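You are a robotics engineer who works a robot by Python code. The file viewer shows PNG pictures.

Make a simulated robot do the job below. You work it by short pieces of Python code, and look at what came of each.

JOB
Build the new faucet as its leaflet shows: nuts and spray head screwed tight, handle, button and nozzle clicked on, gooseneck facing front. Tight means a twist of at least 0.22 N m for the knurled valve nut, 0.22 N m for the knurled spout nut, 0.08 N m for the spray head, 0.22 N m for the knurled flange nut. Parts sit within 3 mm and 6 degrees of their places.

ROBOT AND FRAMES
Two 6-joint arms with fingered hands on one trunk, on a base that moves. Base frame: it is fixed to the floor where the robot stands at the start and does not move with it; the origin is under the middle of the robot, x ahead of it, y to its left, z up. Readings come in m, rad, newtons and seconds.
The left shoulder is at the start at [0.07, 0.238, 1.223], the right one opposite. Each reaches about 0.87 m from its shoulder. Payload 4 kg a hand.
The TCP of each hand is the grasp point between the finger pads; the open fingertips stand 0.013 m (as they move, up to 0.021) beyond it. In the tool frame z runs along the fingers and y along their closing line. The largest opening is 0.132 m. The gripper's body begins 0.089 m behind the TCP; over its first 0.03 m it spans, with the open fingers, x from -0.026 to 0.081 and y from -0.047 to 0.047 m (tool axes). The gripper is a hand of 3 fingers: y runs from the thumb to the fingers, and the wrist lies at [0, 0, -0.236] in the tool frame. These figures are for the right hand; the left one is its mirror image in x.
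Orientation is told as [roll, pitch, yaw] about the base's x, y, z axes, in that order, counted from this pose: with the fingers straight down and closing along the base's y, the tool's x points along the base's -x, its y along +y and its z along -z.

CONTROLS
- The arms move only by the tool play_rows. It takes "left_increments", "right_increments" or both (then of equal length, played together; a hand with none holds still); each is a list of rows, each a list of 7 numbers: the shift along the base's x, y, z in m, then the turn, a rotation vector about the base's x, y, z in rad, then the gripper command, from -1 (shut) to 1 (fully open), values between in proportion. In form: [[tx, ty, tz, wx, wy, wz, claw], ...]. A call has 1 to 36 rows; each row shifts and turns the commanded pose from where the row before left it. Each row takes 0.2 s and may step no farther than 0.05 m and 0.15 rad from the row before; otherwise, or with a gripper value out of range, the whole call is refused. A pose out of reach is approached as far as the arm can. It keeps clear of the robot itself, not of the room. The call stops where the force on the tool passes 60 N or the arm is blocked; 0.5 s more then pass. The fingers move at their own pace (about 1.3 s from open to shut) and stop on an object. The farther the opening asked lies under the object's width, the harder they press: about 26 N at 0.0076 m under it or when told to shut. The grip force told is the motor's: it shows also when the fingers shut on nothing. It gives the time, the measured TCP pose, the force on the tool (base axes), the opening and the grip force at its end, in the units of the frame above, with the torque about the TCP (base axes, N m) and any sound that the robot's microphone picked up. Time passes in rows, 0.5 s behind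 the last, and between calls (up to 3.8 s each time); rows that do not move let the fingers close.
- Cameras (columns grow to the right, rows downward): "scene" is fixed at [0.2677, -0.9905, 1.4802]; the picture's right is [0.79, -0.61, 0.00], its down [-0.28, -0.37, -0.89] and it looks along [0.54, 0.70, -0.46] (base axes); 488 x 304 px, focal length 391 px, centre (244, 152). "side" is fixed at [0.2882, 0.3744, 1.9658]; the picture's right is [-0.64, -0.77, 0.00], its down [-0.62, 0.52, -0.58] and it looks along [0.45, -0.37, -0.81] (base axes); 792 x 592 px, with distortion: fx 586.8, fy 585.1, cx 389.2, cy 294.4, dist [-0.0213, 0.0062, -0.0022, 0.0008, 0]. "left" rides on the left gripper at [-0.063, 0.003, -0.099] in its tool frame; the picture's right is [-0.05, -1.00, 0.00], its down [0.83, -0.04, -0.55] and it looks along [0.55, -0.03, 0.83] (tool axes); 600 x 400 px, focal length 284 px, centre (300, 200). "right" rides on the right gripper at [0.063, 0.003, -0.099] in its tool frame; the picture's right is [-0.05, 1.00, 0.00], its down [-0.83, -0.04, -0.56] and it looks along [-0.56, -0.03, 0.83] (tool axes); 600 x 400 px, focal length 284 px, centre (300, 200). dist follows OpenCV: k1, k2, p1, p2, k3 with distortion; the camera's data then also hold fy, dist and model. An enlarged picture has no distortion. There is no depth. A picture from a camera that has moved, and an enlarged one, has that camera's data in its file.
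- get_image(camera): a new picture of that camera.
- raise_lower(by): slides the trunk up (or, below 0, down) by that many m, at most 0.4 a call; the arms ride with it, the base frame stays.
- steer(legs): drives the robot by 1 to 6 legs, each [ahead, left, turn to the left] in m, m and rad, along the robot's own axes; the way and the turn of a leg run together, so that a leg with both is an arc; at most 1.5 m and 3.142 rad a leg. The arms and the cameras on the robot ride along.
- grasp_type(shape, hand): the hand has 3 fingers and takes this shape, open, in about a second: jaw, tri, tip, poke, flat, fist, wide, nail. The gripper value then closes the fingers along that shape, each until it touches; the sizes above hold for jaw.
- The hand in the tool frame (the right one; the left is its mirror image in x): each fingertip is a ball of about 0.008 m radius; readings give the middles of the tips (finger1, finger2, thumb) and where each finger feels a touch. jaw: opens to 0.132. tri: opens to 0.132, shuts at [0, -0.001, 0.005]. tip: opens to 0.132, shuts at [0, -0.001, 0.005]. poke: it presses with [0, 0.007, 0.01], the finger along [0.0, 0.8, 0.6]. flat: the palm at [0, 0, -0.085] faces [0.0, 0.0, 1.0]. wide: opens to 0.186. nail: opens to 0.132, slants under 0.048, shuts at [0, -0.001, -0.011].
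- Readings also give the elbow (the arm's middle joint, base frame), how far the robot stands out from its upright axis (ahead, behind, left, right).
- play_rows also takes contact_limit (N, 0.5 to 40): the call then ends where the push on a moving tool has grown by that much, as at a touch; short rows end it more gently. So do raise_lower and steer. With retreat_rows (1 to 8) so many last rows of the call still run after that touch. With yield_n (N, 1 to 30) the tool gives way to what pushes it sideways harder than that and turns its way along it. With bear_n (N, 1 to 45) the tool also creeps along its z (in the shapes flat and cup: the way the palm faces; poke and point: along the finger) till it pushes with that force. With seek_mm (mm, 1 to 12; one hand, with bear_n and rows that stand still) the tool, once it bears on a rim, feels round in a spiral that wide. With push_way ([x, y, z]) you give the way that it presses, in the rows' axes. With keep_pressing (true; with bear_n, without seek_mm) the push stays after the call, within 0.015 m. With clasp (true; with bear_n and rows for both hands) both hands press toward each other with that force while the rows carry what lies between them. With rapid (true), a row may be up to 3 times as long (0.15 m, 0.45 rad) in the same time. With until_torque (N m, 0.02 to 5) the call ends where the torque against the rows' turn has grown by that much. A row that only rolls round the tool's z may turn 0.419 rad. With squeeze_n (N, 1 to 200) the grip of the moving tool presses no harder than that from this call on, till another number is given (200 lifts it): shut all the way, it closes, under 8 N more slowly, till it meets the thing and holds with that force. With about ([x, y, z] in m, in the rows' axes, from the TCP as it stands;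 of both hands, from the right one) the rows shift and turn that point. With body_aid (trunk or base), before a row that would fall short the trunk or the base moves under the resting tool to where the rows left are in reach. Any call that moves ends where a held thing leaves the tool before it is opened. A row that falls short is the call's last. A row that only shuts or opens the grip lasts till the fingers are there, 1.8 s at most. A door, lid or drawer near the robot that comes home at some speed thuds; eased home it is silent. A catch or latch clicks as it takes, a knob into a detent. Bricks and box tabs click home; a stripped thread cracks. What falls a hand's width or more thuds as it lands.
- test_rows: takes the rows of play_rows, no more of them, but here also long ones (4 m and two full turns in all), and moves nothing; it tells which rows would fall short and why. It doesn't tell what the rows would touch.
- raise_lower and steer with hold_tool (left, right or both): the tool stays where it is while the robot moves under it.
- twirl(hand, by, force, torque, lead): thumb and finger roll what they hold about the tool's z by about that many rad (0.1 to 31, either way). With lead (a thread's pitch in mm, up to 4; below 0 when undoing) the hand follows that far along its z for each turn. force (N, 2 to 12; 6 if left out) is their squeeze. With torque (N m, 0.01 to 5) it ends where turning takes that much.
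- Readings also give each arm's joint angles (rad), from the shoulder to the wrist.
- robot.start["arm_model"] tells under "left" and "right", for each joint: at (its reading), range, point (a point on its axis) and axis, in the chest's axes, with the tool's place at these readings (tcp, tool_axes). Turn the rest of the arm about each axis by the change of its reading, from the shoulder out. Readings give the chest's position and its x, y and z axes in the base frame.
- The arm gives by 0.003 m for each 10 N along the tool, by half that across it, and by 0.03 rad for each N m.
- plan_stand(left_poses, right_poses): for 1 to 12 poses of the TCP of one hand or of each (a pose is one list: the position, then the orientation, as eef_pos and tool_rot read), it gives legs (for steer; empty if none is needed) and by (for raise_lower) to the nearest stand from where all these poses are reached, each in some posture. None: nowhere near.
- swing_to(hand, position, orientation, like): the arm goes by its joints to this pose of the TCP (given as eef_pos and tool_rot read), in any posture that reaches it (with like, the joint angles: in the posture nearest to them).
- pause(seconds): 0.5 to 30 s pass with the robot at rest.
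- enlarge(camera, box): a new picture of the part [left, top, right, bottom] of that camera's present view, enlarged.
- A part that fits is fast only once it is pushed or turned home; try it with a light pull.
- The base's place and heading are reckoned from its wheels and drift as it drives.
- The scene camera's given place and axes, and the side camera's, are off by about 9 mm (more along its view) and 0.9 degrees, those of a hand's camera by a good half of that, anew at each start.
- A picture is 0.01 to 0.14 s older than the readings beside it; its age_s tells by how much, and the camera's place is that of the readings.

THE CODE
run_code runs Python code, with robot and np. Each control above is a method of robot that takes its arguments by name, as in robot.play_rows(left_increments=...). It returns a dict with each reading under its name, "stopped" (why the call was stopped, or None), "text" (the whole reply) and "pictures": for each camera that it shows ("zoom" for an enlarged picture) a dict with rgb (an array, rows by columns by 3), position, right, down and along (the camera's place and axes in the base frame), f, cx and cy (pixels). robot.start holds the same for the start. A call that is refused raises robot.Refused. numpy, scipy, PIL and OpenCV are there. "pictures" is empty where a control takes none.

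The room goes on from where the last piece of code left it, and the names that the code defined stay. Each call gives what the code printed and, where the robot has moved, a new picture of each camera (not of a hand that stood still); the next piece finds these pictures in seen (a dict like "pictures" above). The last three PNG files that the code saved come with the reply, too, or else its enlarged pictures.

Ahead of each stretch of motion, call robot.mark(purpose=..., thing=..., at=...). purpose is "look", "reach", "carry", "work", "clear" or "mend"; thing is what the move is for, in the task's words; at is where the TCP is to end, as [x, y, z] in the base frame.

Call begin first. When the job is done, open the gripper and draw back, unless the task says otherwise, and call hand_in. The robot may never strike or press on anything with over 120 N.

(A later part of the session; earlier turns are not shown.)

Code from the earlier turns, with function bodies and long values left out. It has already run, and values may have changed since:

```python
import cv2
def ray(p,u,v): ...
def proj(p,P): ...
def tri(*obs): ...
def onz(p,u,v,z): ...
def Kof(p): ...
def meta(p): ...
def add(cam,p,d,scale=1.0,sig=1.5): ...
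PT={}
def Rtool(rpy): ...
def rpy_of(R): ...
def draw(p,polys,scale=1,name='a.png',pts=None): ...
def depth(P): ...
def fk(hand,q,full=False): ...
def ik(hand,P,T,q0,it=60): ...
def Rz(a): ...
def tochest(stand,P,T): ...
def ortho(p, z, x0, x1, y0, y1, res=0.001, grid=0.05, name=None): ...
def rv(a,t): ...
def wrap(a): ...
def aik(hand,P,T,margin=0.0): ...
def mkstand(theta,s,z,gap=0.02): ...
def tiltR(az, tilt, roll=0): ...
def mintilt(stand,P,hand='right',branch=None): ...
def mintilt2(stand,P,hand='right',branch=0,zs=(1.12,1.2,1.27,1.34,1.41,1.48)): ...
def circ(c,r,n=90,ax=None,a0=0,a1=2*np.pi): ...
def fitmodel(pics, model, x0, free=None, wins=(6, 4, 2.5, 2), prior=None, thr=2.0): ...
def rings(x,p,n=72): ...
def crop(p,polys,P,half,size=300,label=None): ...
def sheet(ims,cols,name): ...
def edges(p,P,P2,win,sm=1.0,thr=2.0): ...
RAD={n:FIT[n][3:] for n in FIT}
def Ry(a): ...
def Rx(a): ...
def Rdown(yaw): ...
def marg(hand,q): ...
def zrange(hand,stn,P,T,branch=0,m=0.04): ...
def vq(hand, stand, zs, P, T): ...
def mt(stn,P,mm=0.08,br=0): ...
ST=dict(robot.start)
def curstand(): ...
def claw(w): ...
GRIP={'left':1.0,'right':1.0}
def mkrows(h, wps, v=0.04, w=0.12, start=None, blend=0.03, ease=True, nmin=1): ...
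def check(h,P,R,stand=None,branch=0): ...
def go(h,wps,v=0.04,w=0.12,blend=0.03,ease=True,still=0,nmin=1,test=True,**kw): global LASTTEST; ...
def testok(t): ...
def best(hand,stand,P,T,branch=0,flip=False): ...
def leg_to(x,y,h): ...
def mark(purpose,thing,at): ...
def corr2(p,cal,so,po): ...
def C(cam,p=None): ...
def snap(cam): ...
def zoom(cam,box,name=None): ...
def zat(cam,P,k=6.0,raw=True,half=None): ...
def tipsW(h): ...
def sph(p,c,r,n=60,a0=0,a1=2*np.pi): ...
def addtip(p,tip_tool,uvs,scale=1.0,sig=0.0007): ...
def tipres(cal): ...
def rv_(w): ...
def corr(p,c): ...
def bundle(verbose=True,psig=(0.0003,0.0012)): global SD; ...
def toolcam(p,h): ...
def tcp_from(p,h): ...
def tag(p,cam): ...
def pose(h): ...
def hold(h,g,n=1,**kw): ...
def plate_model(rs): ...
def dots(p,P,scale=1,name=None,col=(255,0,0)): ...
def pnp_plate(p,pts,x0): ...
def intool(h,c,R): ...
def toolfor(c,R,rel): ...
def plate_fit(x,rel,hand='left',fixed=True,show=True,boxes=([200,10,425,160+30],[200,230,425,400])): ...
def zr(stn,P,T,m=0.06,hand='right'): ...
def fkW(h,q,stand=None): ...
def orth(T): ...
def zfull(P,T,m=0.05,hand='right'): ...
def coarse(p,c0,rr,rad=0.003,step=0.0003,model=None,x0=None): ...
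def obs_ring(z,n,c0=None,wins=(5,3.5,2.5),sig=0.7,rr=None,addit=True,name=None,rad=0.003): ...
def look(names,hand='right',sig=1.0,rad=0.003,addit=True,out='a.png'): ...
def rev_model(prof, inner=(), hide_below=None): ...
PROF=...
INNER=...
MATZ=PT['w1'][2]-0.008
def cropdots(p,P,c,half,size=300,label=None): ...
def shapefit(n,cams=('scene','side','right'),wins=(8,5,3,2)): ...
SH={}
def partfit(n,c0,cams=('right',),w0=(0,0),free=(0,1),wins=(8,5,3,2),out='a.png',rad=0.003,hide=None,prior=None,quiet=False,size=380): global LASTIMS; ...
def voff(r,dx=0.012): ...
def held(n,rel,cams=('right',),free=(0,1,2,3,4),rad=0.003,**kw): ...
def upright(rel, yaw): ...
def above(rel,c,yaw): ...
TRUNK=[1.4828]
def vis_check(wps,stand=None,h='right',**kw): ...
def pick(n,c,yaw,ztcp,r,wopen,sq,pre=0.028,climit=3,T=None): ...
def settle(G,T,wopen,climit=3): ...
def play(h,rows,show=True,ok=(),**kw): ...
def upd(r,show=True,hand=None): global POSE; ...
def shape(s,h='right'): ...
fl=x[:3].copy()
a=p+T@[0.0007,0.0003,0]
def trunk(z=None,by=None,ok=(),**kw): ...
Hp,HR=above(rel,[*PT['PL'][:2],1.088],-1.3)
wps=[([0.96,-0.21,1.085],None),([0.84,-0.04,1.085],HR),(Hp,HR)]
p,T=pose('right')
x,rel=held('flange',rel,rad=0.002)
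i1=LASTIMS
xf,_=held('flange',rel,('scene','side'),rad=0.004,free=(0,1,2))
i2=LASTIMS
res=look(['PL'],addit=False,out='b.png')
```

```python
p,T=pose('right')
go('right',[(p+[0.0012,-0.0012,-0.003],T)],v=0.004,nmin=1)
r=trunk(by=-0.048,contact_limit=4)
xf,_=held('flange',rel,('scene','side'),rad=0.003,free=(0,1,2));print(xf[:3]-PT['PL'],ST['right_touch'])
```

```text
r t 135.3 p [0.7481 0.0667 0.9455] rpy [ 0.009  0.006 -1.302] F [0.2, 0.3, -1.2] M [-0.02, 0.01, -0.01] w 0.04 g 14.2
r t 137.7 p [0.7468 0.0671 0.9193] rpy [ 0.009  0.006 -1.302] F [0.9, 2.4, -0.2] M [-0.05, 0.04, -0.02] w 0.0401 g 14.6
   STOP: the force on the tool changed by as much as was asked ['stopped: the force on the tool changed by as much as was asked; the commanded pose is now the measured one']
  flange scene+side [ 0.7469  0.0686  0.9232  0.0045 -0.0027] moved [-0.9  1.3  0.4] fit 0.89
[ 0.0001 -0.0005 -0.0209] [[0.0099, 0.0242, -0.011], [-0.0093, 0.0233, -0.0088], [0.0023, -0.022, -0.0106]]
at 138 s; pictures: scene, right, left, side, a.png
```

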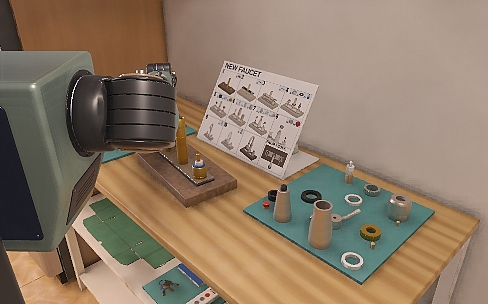

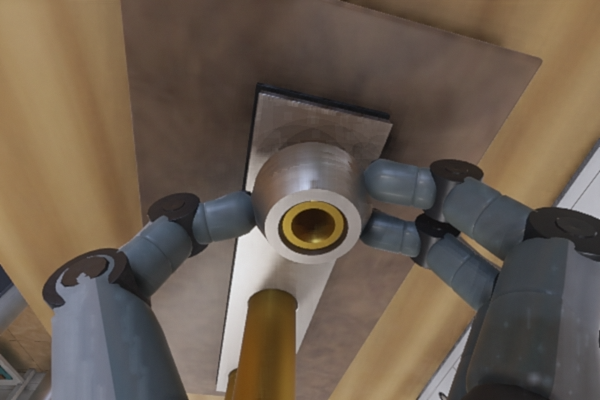

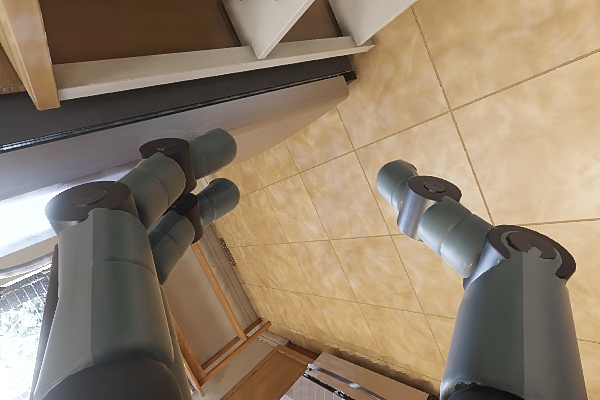

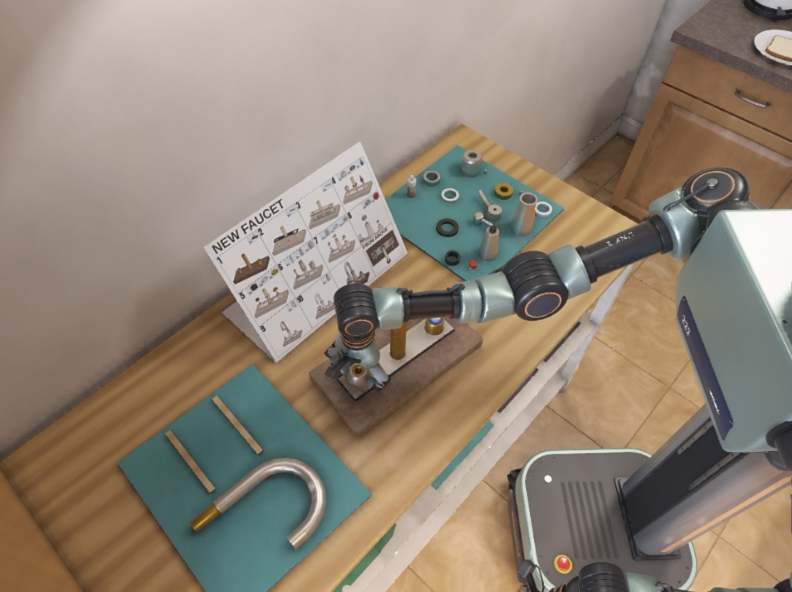

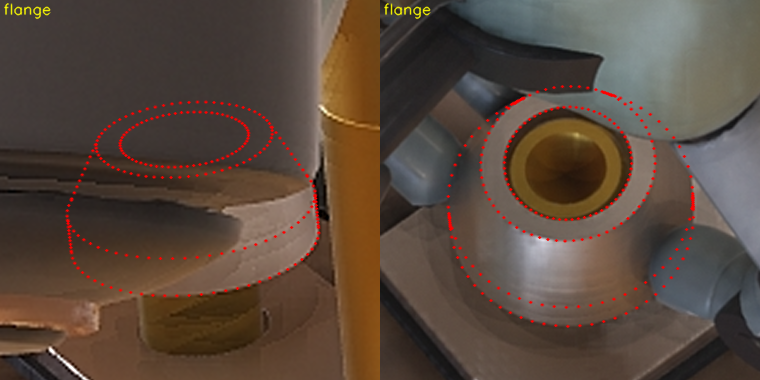

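```python
r=trunk(by=-0.0215,contact_limit=7)
xf,_=held('flange',rel,('side',),rad=0.002,free=(0,1));print(xf[:3]-PT['PL'],ST['right_touch'])
p,T=pose('right');print((p+T@rel[0]))
```

```text
r t 139.6 p [0.7466 0.0676 0.8994] rpy [ 0.012  0.006 -1.301] F [0.5, 2.0, 3.3] M [0.0, 0.02, -0.02] w 0.0402 g 14.0
  flange side [ 0.7472  0.0682  0.9028  0.0052 -0.0055] moved [-0.3  0.4  0. ] fit 0.82
[ 0.0005 -0.0009 -0.0412] [[0.0099, 0.0244, -0.01], [-0.0092, 0.0229, -0.0097], [0.0016, -0.0225, -0.0087]]
[0.7476 0.0677 0.9028]
at 140 s; pictures: scene, right, left, side, a.png
```

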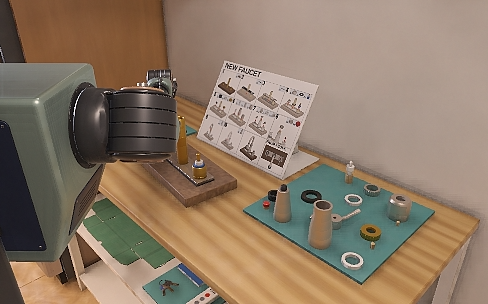

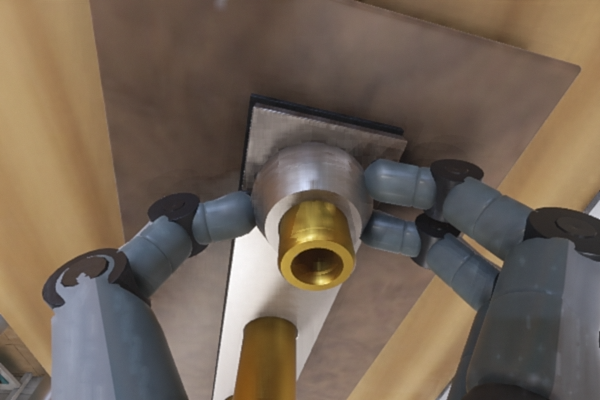

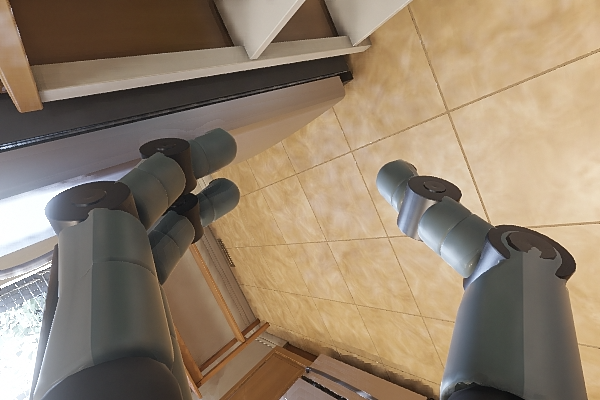

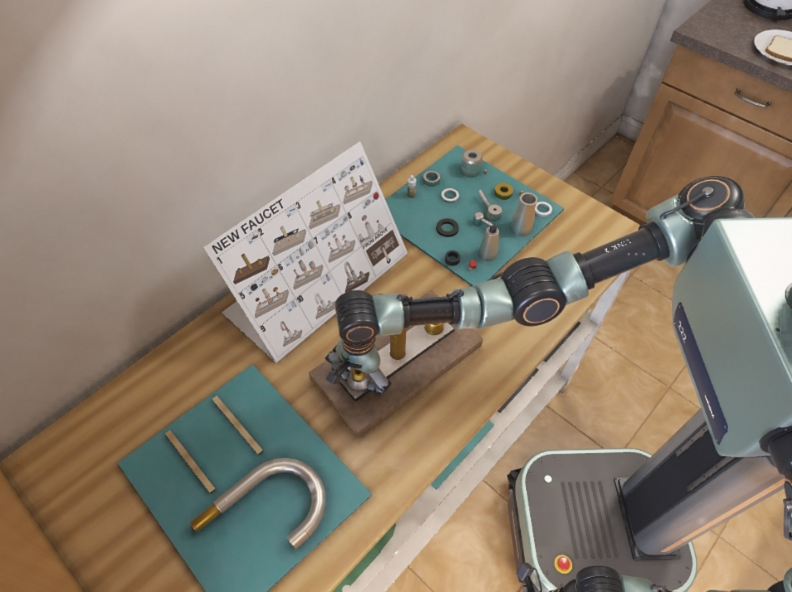

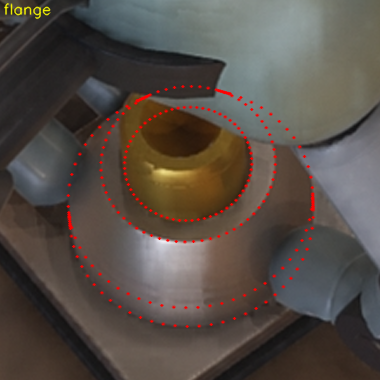

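```python
p,T=pose('right')
mark('clear','flange',p+[0,0,0.19])
hold('right',claw(0.054),1)
trunk(1.44)
rub=SH['rub'][0][:3].copy()
mark('reach','rubber washer',rub+[0,0,0.014])
shape('tip')
Rg=Rdown(-1.1)
wps=[([0.84,-0.07,1.09],Rg,claw(0.09)),([0.93,-0.27,1.07],Rg,claw(0.07)),([rub[0],rub[1],0.97],Rg,claw(0.068)),([rub[0],rub[1],0.90],Rg,claw(0.068))]
vis_check(wps,v=0.042);go('right',wps,v=0.042)
x=partfit('rub',rub,rad=0.004);rub=x[:3].copy()
```

```text
r t 142.0 p [0.7469 0.0685 0.9035] rpy [ 0.021  0.011 -1.303] F [-1.8, -1.8, 9.4] M [0.14, -0.25, -0.06] w 0.0547 g 0.1
r t 144.8 p [0.7478 0.0671 1.0899] rpy [ 0.011  0.004 -1.302] F [0.1, 1.0, 0.7] M [-0.03, -0.01, 0.01] w 0.0552 g 0.1
r t 145.7 p [0.7475 0.0672 1.0904] rpy [ 0.011  0.004 -1.302] F [0.0, 0.0, 0.0] M [0.03, -0.02, -0.01] w 0.1302 g 0.1
margins 0.03 [0.19 0.22 0.19 0.13 0.09 0.06 0.03 0.03 0.04 0.06 0.11 0.2  0.3  0.39 0.48 0.56 0.59] q [ 0.32  0.65  0.    0.98  0.62 -1.41  0.08]
r t 150.1 p [ 0.9581 -0.3755  0.9002] rpy [-0.003  0.001 -1.1  ] F [0.0, 0.5, 0.1] M [0.01, 0.03, 0.0] w 0.0678 g 0.0
  rub right [ 0.9582 -0.3767  0.8693  0.      0.    ] moved [ 0.3 -1.4  0. ] fit 0.81
at 150 s; pictures: scene, right, left, side, a.png
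```

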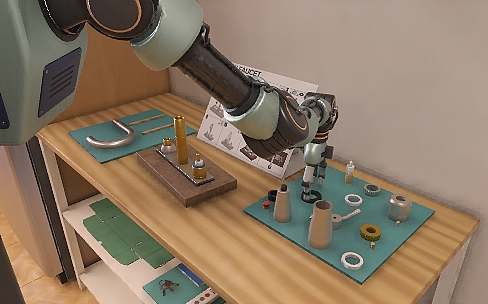

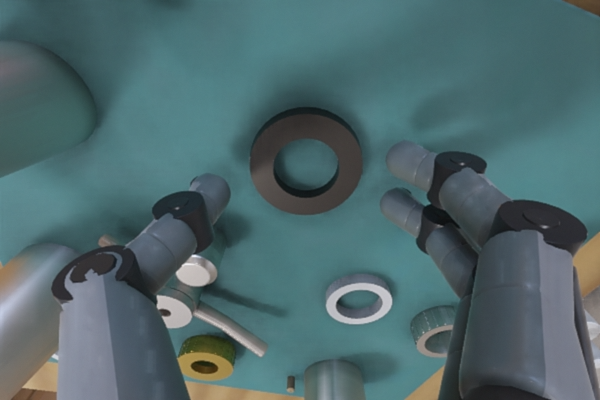

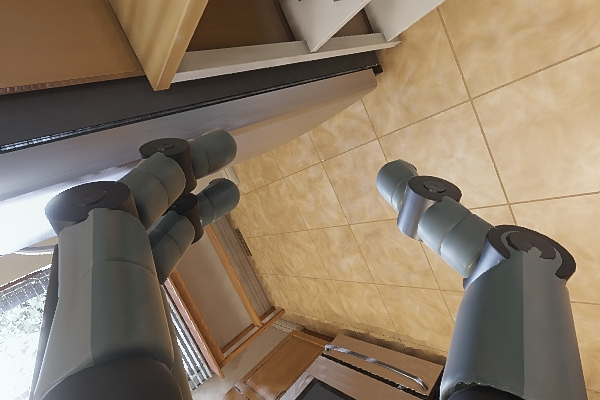

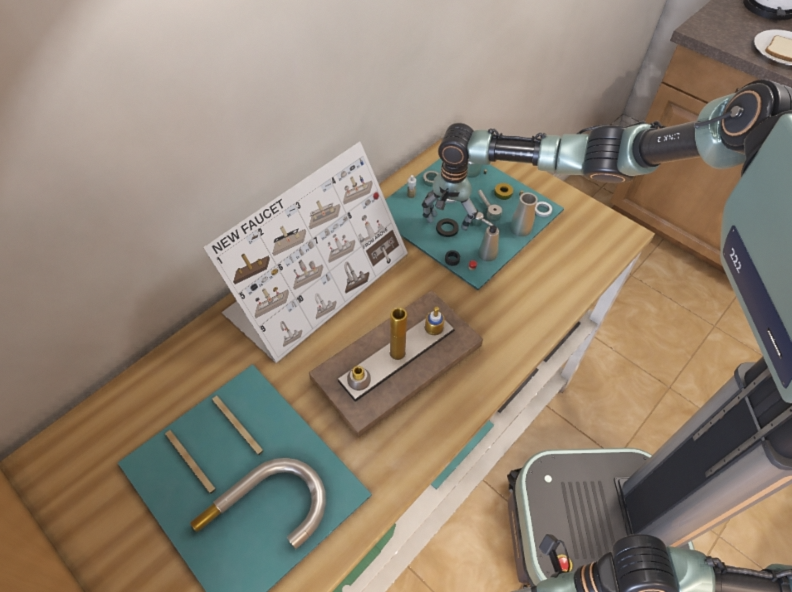

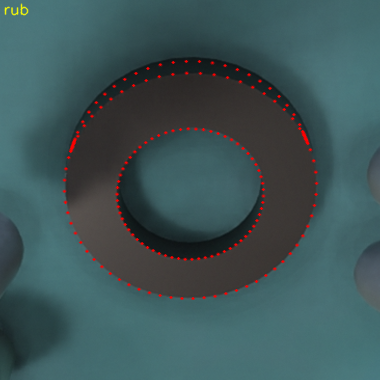

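```python
def pinch_flat(n,c,T,r,sq,press=5,z=None):
    G=np.array([c[0],c[1],(MATZ+0.0135) if z is None else z])-T@[0,voff(r),0];p,_=pose('right')
    go('right',[([G[0],G[1],p[2]-0.004],T),(G,T)],v=0.005,blend=0.001,contact_limit=4)
    hold('right',-1,4,bear_n=press,squeeze_n=sq);print(ST['right_fingertips'],ST['right_touch'])
    return intool('right',c,np.eye(3))
rel=pinch_flat('rub',rub,Rg,0.028,10);print(rel[0])
mark('carry','rubber washer',[*PT['PM'][:2],0.969])
p,T=pose('right')
go('right',[(p+[0,0,0.03],T)],v=0.012)
x,rel=held('rub',rel);print(rel,ST['right_touch'])
```

```text
r t 151.7 p [ 0.9579 -0.3744  0.8835] rpy [-0.001  0.002 -1.101] F [0.2, 0.3, 2.2] M [0.07, -0.12, 0.0] w 0.0679 g 0.1
r t 153.5 p [ 0.9591 -0.3752  0.8835] rpy [ 0.002  0.002 -1.101] F [0.5, 0.8, 4.8] M [-0.01, 0.01, 0.0] w 0.0477 g 10.1
[[0.0125, 0.0329, 0.0042], [-0.0114, 0.0338, 0.0057], [0.0003, -0.0311, 0.004]] [[0.01, 0.0276, 0.0069], [-0.0105, 0.0286, 0.0079], [-0.0012, -0.0273, 0.0082]]
[-0.0009 -0.0015  0.0142]
r t 154.7 p [ 0.9586 -0.376   0.8969] rpy [-0.001  0.001 -1.101] F [0.3, 0.0, 0.2] M [0.0, -0.04, 0.0] w 0.0225 g 0.0
   STOP: stopped in row 4 (right hand): the held thing left the tool 
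Traceback (most recent call last):
  File "code72", line 10, in <module>
    go('right',[(p+[0,0,0.03],T)],v=0.012)
    ~~^^^^^^^^^^^^^^^^^^^^^^^^^^^^^^^^^^^^
  File "code18", line 61, in go
    return play(h,rows,**kw)
  File "code64", line 5, in play
    if r['stopped'] and not ('as much as was asked' in r['stopped'] or any(o in r['stopped'] for o in ok)): raise RuntimeError('unexpected stop: '+r['stopped'])
                                                                                                            ^^^^^^^^^^^^^^^^^^^^^^^^^^^^^^^^^^^^^^^^^^^^^^^^^^^^
RuntimeError: unexpected stop: stopped in row 4 (right hand): the held thing left the tool; the commanded pose is now the measured one
at 155 s; pictures: scene, right, side
```

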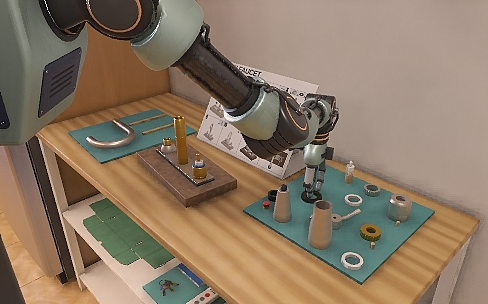

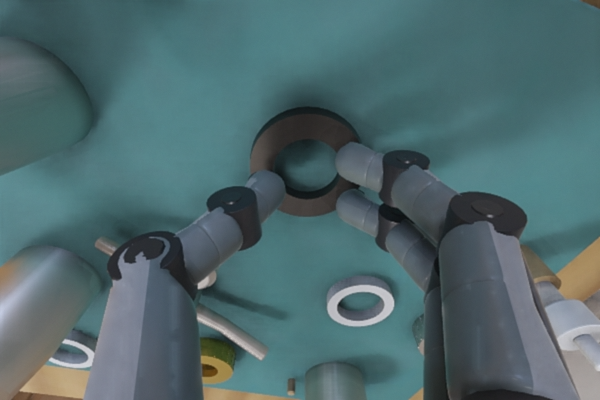

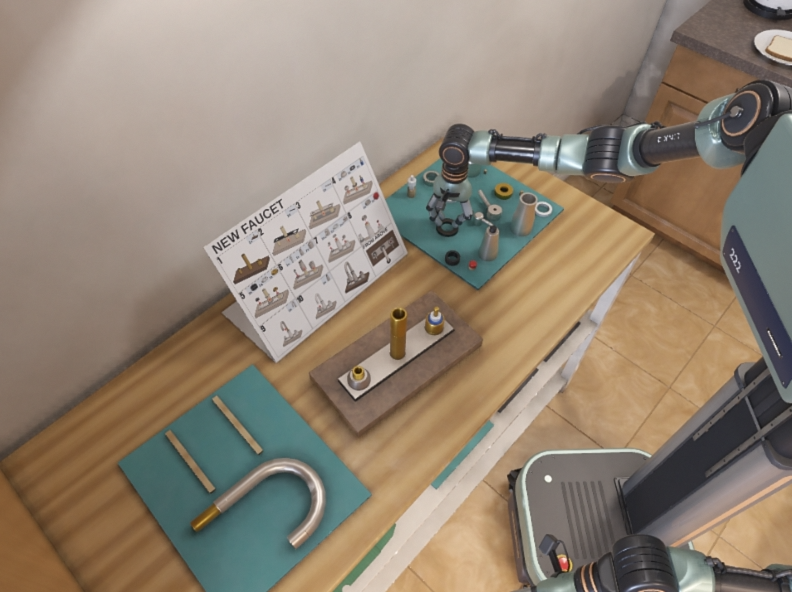

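```python
mark('mend','rubber washer',rub+[0,0,0.0])
shape('nail')
hold('right',claw(0.056),1);print(ST['right_fingertips'])
x=partfit('rub',rub,rad=0.004);rub=x[:3].copy()
p,T=pose('right');print(intool('right',rub,np.eye(3))[0])
G=np.array([rub[0],rub[1],0.870])-Rg@[0,0.0005,0]
go('right',[([G[0],G[1],p[2]-0.006],Rg),(G,Rg)],v=0.005,blend=0.001,contact_limit=4);print(ST['right_fingertips'],ST['right_touch'])
x=partfit('rub',rub,free=(0,1,2),out='b.png');print(intool('right',x[:3],np.eye(3))[0])
```

```text
r t 155.9 p [ 0.9582 -0.3758  0.8964] rpy [-0.001  0.001 -1.101] F [-1.1, 1.0, 0.6] M [-0.01, 0.02, -0.01] w 0.1237 g 0.0
r t 158.0 p [ 0.9582 -0.3759  0.8964] rpy [-0.001  0.001 -1.101] F [0.7, -0.5, 0.7] M [-0.03, 0.0, -0.02] w 0.0566 g 0.1
[[0.0109, 0.0351, -0.0054], [-0.0124, 0.0349, -0.0059], [-0.0005, -0.0352, -0.0042]]
  rub right [ 0.9588 -0.3757  0.8693  0.      0.    ] moved [0.6 1.  0. ] fit 0.56
[-0.0001  0.0006  0.0271]
r t 159.7 p [ 0.9573 -0.3764  0.8728] rpy [-0.003 -0.001 -1.099] F [-0.2, -0.3, 1.7] M [-0.01, 0.06, -0.04] w 0.0555 g 0.1
[[0.0118, 0.0358, -0.0063], [-0.0118, 0.0364, -0.0061], [-0.0006, -0.0371, -0.0071]] [None, None, [0.0002, -0.0353, 0.0043]]
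  rub right [ 0.9578 -0.3765  0.8694  0.      0.    ] moved [-1.  -0.9  0.1] fit 0.75
[-0.0004  0.0004  0.0034]
at 160 s; pictures: scene, right, side, a.png, b.png
```

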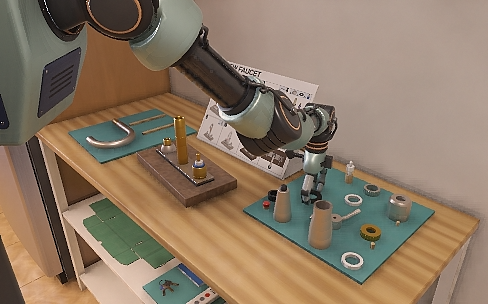

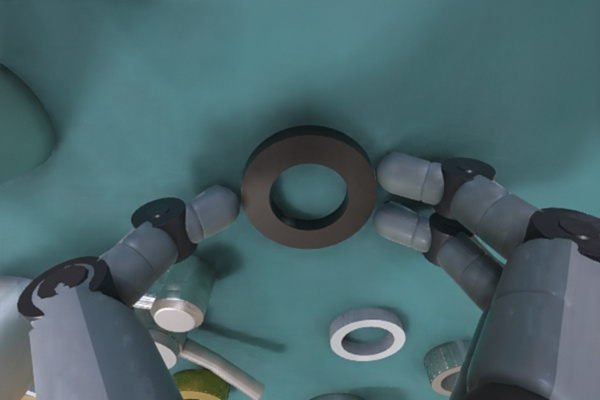

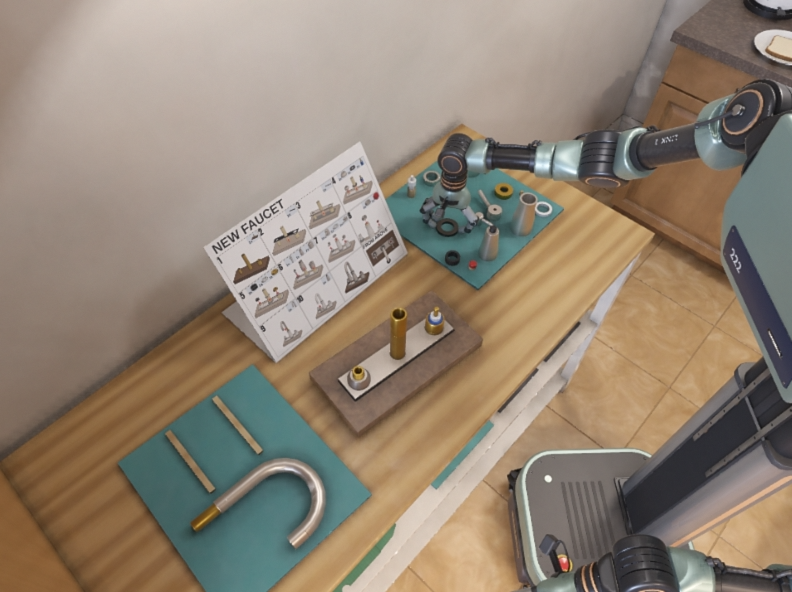

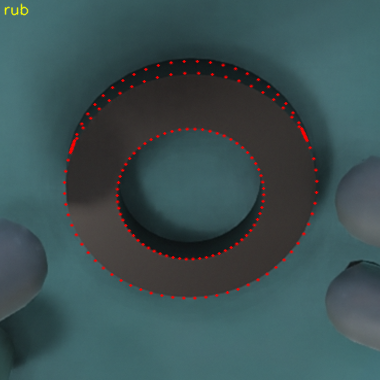

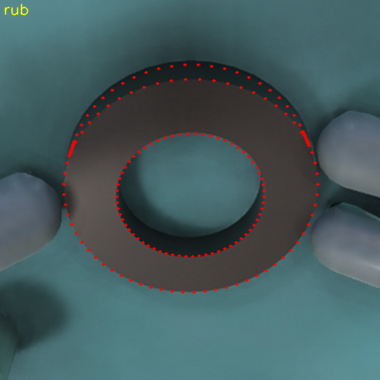

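```python
hold('right',claw(0.0522),4,bear_n=7);print(ST['right_fingertips'],ST['right_touch'])
hold('right',-1,5,bear_n=7,squeeze_n=6);print(ST['right_fingertips'],ST['right_touch'])
x=partfit('rub',x[:3],free=(0,1,2,3,4),out='b.png');rel=intool('right',x[:3],rv_(np.array([*x[3:5],0])));print(rel[0])
```

```text
r t 161.0 p [ 0.9576 -0.3759  0.8709] rpy [ 0.  -0.  -1.1] F [-0.5, 0.2, 6.4] M [-0.03, 0.0, -0.03] w 0.0518 g 2.1
[[0.0119, 0.0313, -0.0078], [-0.0118, 0.0332, -0.0077], [0.0, -0.0341, -0.0091]] [[0.0101, 0.0279, -0.0026], [-0.0104, 0.0279, -0.0035], [-0.0011, -0.028, -0.0031]]
r t 162.2 p [ 0.9581 -0.3761  0.869 ] rpy [-0.001  0.002 -1.102] F [-0.4, -0.5, 5.5] M [0.0, 0.06, -0.02] w 0.0512 g 5.5
[[0.0119, 0.0313, -0.0078], [-0.0118, 0.0332, -0.0077], [0.0, -0.0341, -0.0091]] [[0.01, 0.0269, -0.0043], [-0.0105, 0.0283, -0.004], [-0.0013, -0.0282, -0.0027]]
  rub right [ 0.9579 -0.3748  0.8713  0.0311  0.0139] moved [0.1 1.7 1.9] fit 0.77
[ 0.0012  0.0004 -0.0023]
at 162 s; pictures: scene, right, side, b.png
```

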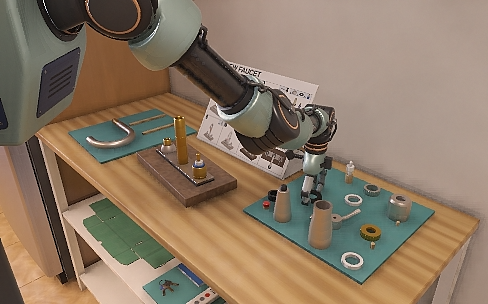

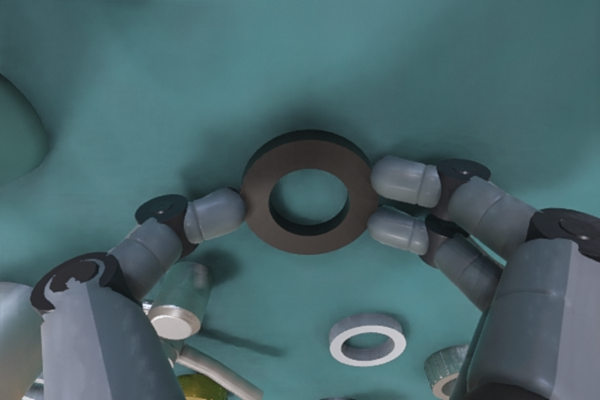

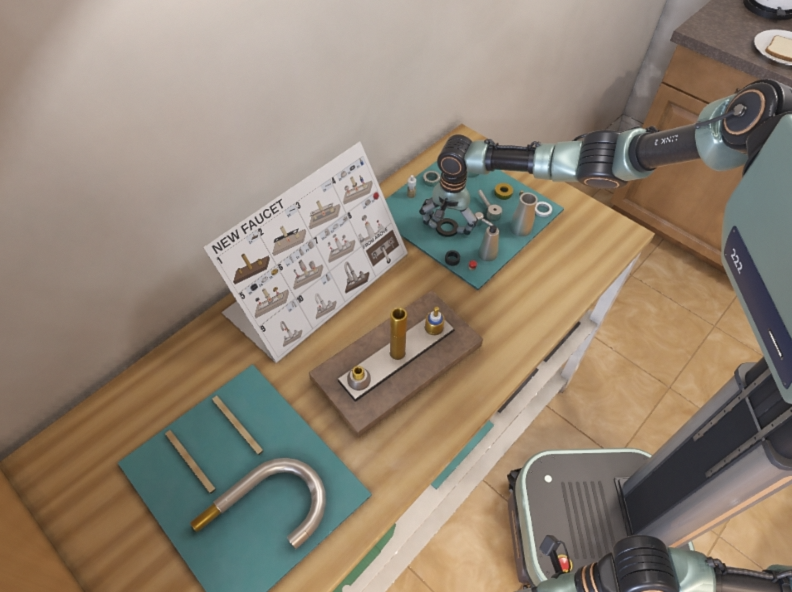

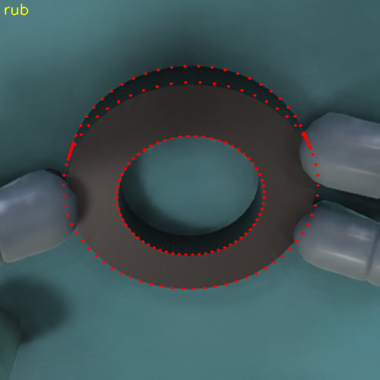

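```python
mark('carry','rubber washer',[*PT['PM'][:2],0.969])
p,T=pose('right')
go('right',[(p+[0,0,0.028],T)],v=0.008)
x,rel=held('rub',(np.array([0.0003,0.0004,-0.0005]),rel[1]));print(rel,ST['right_fingertips'],ST['right_touch'])
```

```text
r t 163.6 p [ 0.9592 -0.3756  0.8832] rpy [-0.001  0.001 -1.099] F [0.2, -0.4, 0.7] M [-0.01, -0.04, 0.03] w 0.0375 g 0.1
   STOP: stopped in row 5 (right hand): the held thing left the tool 
Traceback (most recent call last):
  File "code75", line 4, in <module>
    go('right',[(p+[0,0,0.028],T)],v=0.008)
    ~~^^^^^^^^^^^^^^^^^^^^^^^^^^^^^^^^^^^^^
  File "code18", line 61, in go
    return play(h,rows,**kw)
  File "code64", line 5, in play
    if r['stopped'] and not ('as much as was asked' in r['stopped'] or any(o in r['stopped'] for o in ok)): raise RuntimeError('unexpected stop: '+r['stopped'])
                                                                                                            ^^^^^^^^^^^^^^^^^^^^^^^^^^^^^^^^^^^^^^^^^^^^^^^^^^^^
RuntimeError: unexpected stop: stopped in row 5 (right hand): the held thing left the tool; the commanded pose is now the measured one
at 164 s; pictures: scene, right, side
```

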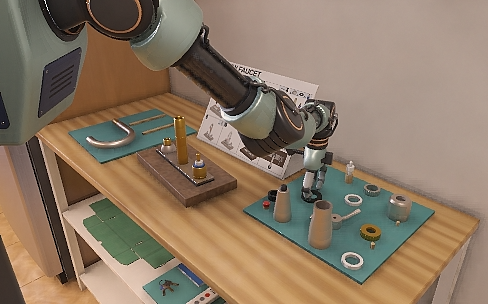

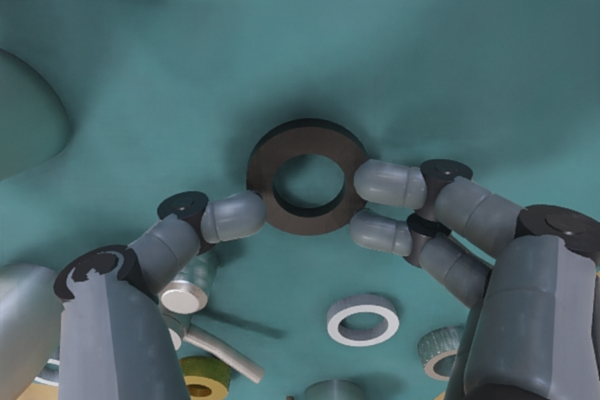

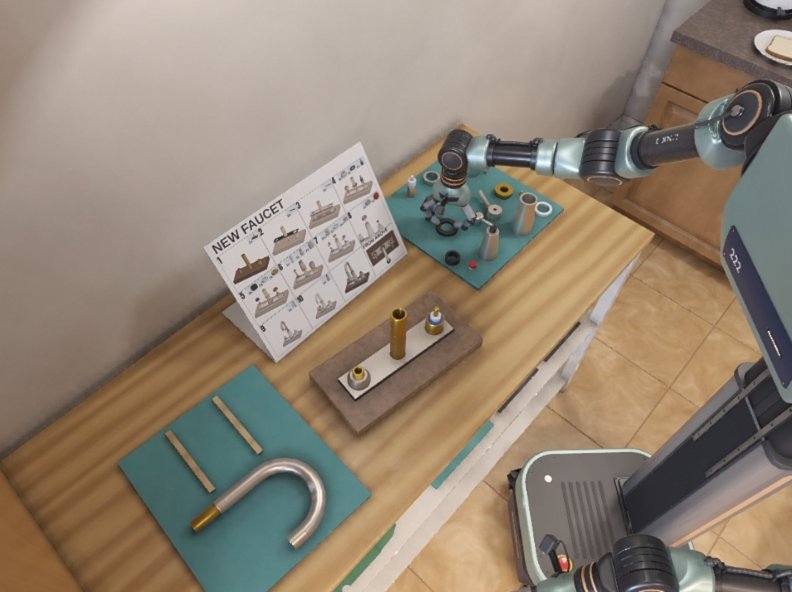

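```python
print(ST['right_fingertips'],ST['right_width'])
p,T=pose('right')
x=partfit('rub',rub,rad=0.004,out=None);rub=x[:3].copy()
def prof_(x): return [(x[5],0),(x[5],x[6])]
ps=[zat(c,rub+[0,0,.004],raw=False,half=0.045) for c in('right','side','scene')]
for q in ps:
    md=rev_model(prof_,INNER['rub']);xx,m,fr=fitmodel([q],md,[*rub,0,0,.028,.008],free=[0,1,5,6],wins=(6,4,3,2));print(xx,fr)
s1=zat('scene',p+[0,0,0.005],6,raw=False);s2=zat('side',p+[0,0,0.005],6,raw=False)
sheet([crop(s,[],p+[0,0,.005],0.06,800) for s in (s1,s2)],2,'a.png')
a=zoom('right',[180,150,330,250]);b=zoom('right',[320,140,500,260])
sheet([a['rgb'],b['rgb']],2,'b.png')
```

```text
[[0.0122, 0.0277, -0.0108], [-0.0119, 0.0265, -0.0101], [0.0002, -0.0249, -0.0127]] 0.0375
  rub right [ 0.9604 -0.3763  0.8693  0.      0.    ] moved [ 1.6 -0.6  0. ] fit 0.82
[ 0.9596 -0.3747  0.8693  0.      0.      0.0274  0.0109] 0.8031496062992126
[ 0.9592 -0.3742  0.8693  0.      0.      0.028   0.0091] 0.8451612903225807
[ 0.9593 -0.3758  0.8693  0.      0.      0.0281  0.0085] 0.7272727272727273
at 165 s; pictures: a.png, b.png
```

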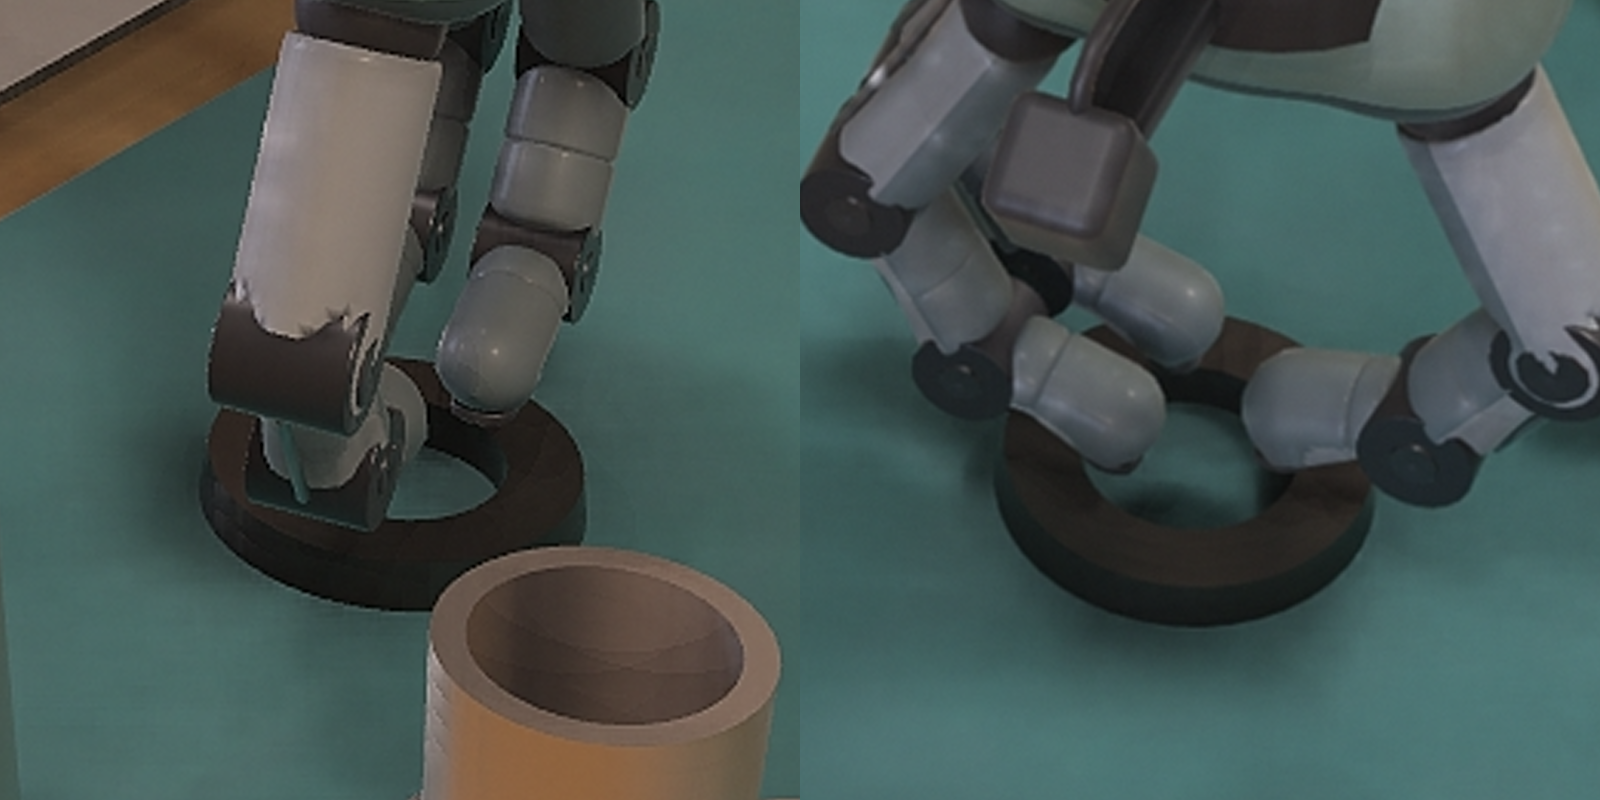

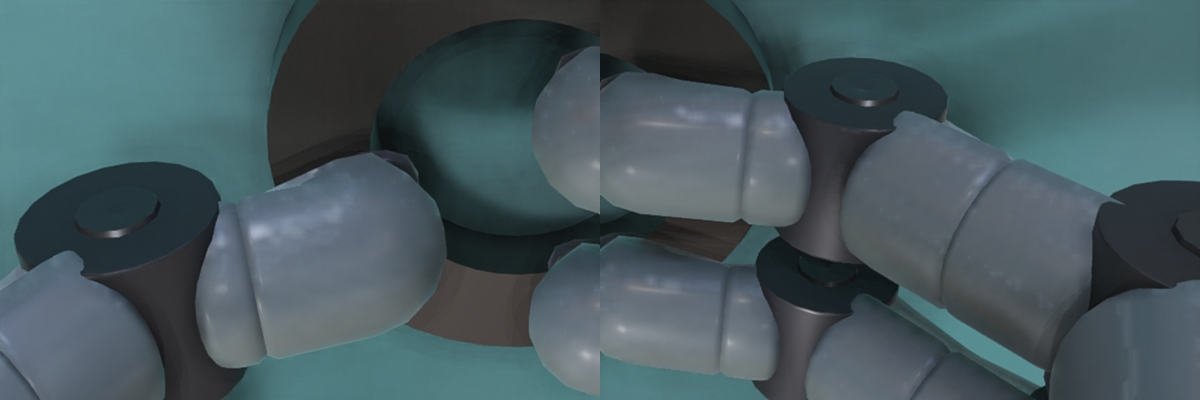

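```python
rub=np.array([0.9601,-0.3758,MATZ])
mark('mend','rubber washer',rub)
p,T=pose('right');G=np.array([rub[0],rub[1],0.869])-Rg@[0,0.0003,0]
hold('right',claw(0.056),1)
go('right',[([G[0],G[1],p[2]-0.002],Rg),(G,Rg)],v=0.005,blend=0.001,contact_limit=6)
hold('right',claw(0.0522),4,bear_n=12);print(ST['right_fingertips'],ST['right_touch'])
hold('right',-1,7,bear_n=12,squeeze_n=18);print(ST['right_fingertips'],ST['right_touch'])
p,T=pose('right');print('tip heights',(tipsW('right')[:,2]-MATZ)*1000)
s2=zat('side',p+[0,0,0.005],6,raw=False)
sheet([crop(s2,[],p+[0,0,.005],0.06,800)],1,'a.png')
```

```text
r t 165.6 p [ 0.9588 -0.3756  0.8827] rpy [-0.001  0.001 -1.099] F [0.7, -0.4, -0.8] M [0.0, 0.01, 0.03] w 0.0541 g 0.1
r t 167.4 p [ 0.9592 -0.3766  0.8713] rpy [-0.003  0.    -1.1  ] F [-0.2, -0.2, 3.2] M [-0.09, 0.13, 0.01] w 0.0556 g 0.1
   STOP: stopped in row 5 (right hand): the force on the tool changed by as much as was asked 
r t 168.7 p [ 0.9611 -0.3743  0.869 ] rpy [ 0.009 -0.001 -1.104] F [1.5, -2.1, 9.0] M [0.06, -0.11, -0.04] w 0.0528 g 4.7
[[0.0124, 0.0323, -0.0064], [-0.0122, 0.0323, -0.0074], [-0.0005, -0.0331, -0.0092]] [[0.0108, 0.0289, -0.0003], [-0.0108, 0.0285, 0.0], [0.0006, -0.0281, -0.0012]]
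r t 170.5 p [ 0.9622 -0.3745  0.869 ] rpy [ 0.009  0.    -1.102] F [0.3, -0.6, 12.1] M [0.03, -0.04, -0.03] w 0.0504 g 18.4
[[0.0122, 0.0317, -0.0098], [-0.0121, 0.0322, -0.009], [0.0007, -0.032, -0.0109]] [[0.0088, 0.0283, -0.0025], [-0.0095, 0.0286, -0.0029], [-0.0024, -0.0274, -0.0018]]
tip heights [ 9.7368  8.94   10.274 ]
at 171 s; pictures: scene, right, side, a.png
```

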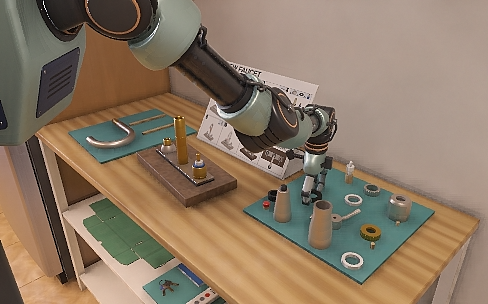

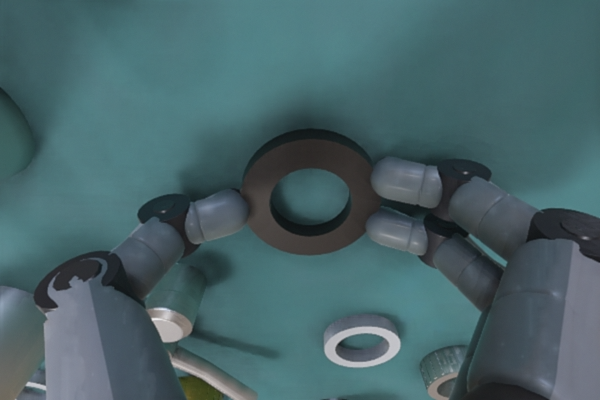

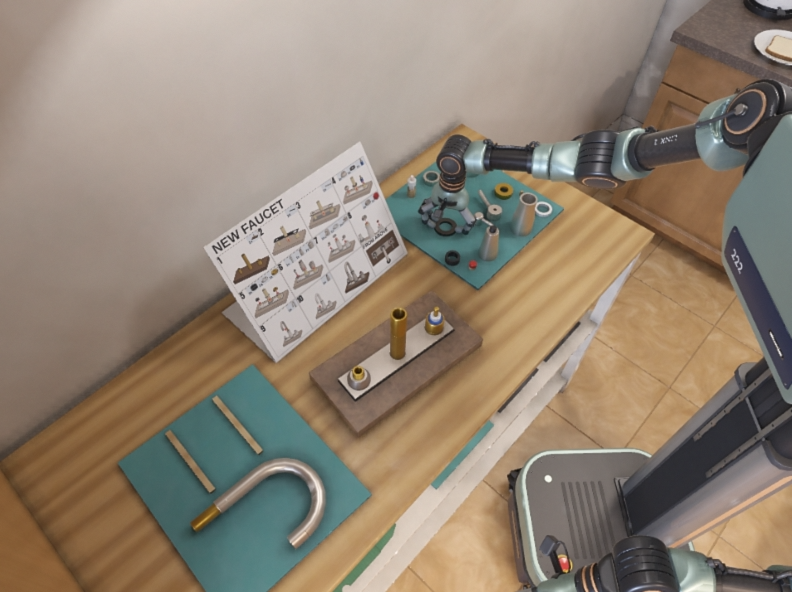

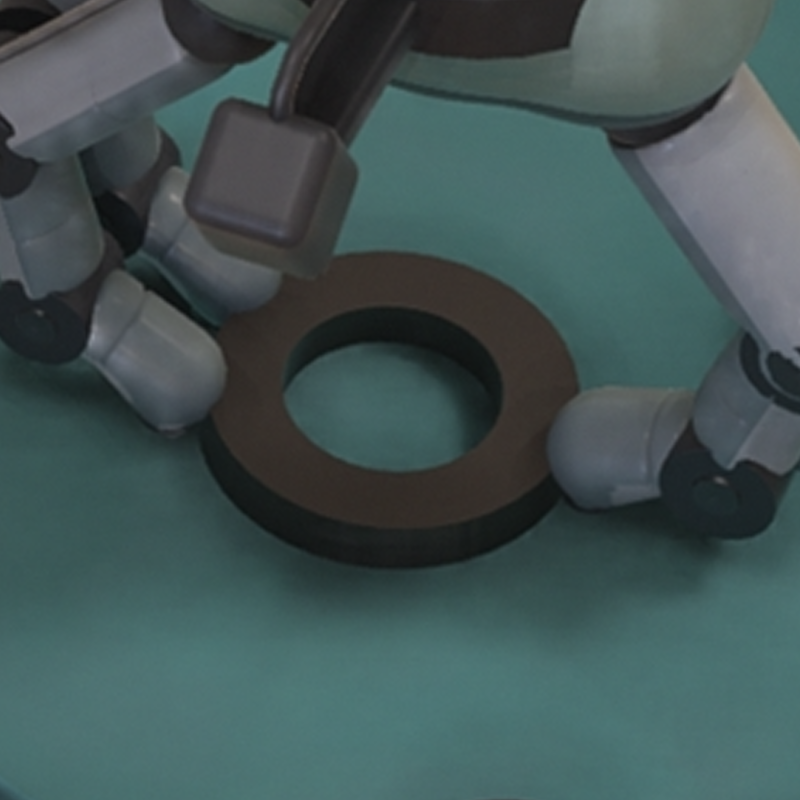

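```python
mark('carry','rubber washer',[*PT['PM'][:2],0.969])
p,T=pose('right')
try: go('right',[(p+[0,0,0.02],T)],v=0.005)
except RuntimeError as e: print(e)
x,rel=held('rub',(np.array([0.0,0.0,-0.0005]),T.T));print(rel,ST['right_fingertips'],ST['right_touch'])
```

```text
r t 172.0 p [ 0.959  -0.3757  0.8823] rpy [-0.   0.  -1.1] F [0.3, 0.4, -1.1] M [0.04, -0.01, -0.01] w 0.0506 g 18.1
  rub right [ 0.9597 -0.3757  0.8825 -0.0051 -0.0075] moved [ 0.8 -0.1 -0.3] fit 0.74
(array([-0.0004,  0.0006, -0.0002]), array([[-0.4532,  0.8914,  0.0081],
       [ 0.8914,  0.4532, -0.0045],
       [-0.0077,  0.0051, -1.    ]])) [[0.0122, 0.0317, -0.0098], [-0.0121, 0.0322, -0.009], [0.0007, -0.032, -0.0109]] [[0.0078, 0.0279, -0.0028], [-0.0094, 0.0275, -0.0044], [-0.0029, -0.0272, -0.0019]]
at 172 s; pictures: scene, right, side, a.png
```

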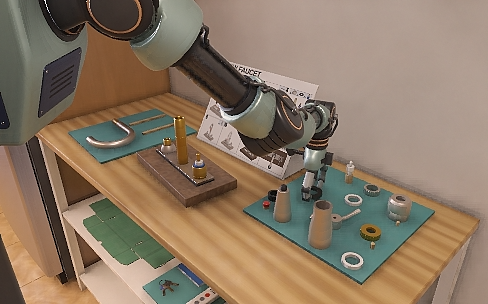

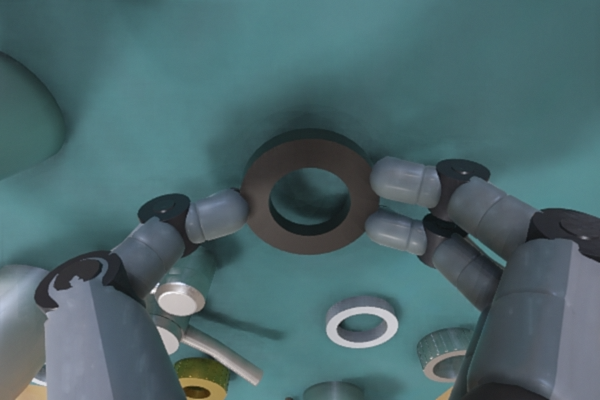

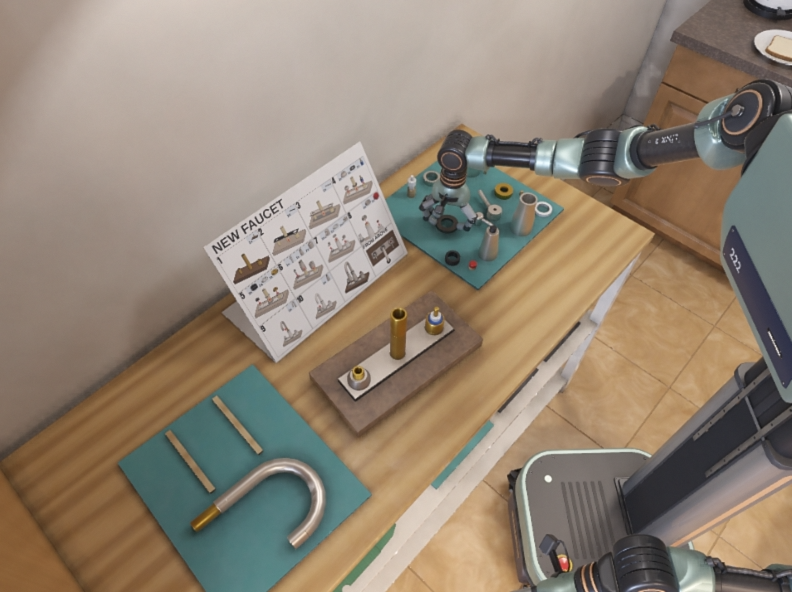

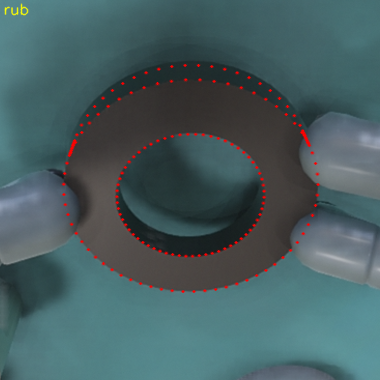

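```python
PROF['rub']=[(0.028,0),(0.028,0.0088)]
trunk(1.485)
x,rel=held('rub',rel,rad=0.002);print(rel[0])
def align(n,rel,post,cams=('scene','side'),hide=None,prad=0.004,free=(0,1,2),pname=None):
    x,rel2=held(n,rel,rad=0.002,hide=hide);i1=LASTIMS
    xf,_=held(n,rel2,cams,rad=0.004,free=free,hide=hide);i2=LASTIMS
    xr,m,fr,im=obs_ring(zat('right',PT[post],half=max(RAD[post])*1.9),post,addit=False,rad=prad)
    sheet(i1+i2+[cv2.resize(im,(380,380),interpolation=cv2.INTER_CUBIC)],len(i1+i2)+1,'a.png')
    eh,ef=x[:3]-xr[:3],xf[:3]-PT[post]
    print('post in hand frame',((xr[:3]-PT[post])*1000).round(1),'fit %.2f'%fr,'| part-post hand',(eh*1000).round(1),'fixed',(ef*1000).round(1),'| in tool',rel2[0])
    return eh,ef,rel2
Hp,HR=above(rel,PT['PM']+[0.001,0,0.007],-1.1)
p,T=pose('right')
wps=[(p+[-0.01,0.02,0.06],None),([0.86,-0.17,1.06],HR),([0.775,-0.055,1.068],HR),(Hp,HR)]
vis_check(wps,v=0.035);go('right',wps,v=0.035,blend=0.015)
eh,ef,rel=align('rub',rel,'PM')
```

```text
r t 173.2 p [ 0.9601 -0.3757  0.9266] rpy [ 0.001  0.001 -1.102] F [0.1, -1.1, -1.0] M [-0.03, -0.03, 0.0] w 0.0507 g 18.4
  rub right [ 0.9601 -0.3739  0.9287  0.02    0.0097] moved [-0.8  1.9  1.8] fit 0.81
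[ 0.0017  0.0008 -0.002 ]
margins 0.13 [0.55 0.59 0.5  0.42 0.36 0.3  0.25 0.2  0.16 0.14 0.13 0.13 0.14 0.16 0.18 0.2 ] q [ 0.64 -0.14  0.    1.15 -0.13 -1.81  0.48]
r t 177.2 p [ 0.7468 -0.035   1.0546] rpy [ 0.002 -0.023 -1.101] F [0.0, 0.6, -1.2] M [0.03, 0.0, 0.01] w 0.0508 g 17.8
  rub right [ 0.747  -0.0329  1.0567 -0.0038  0.0168] moved [0.4 0.2 0. ] fit 0.82
  rub scene+side [ 0.7451 -0.0335  1.0561 -0.0038  0.0168] moved [-2.  -0.6 -0.5] fit 0.61
post in hand frame [2.4 0.1 0. ] fit 0.94 | part-post hand [-1.1 -0.   5.6] fixed [-0.6 -0.5  5. ] | in tool [ 0.0017  0.0012 -0.0021]
at 177 s; pictures: scene, right, left, side, a.png
```

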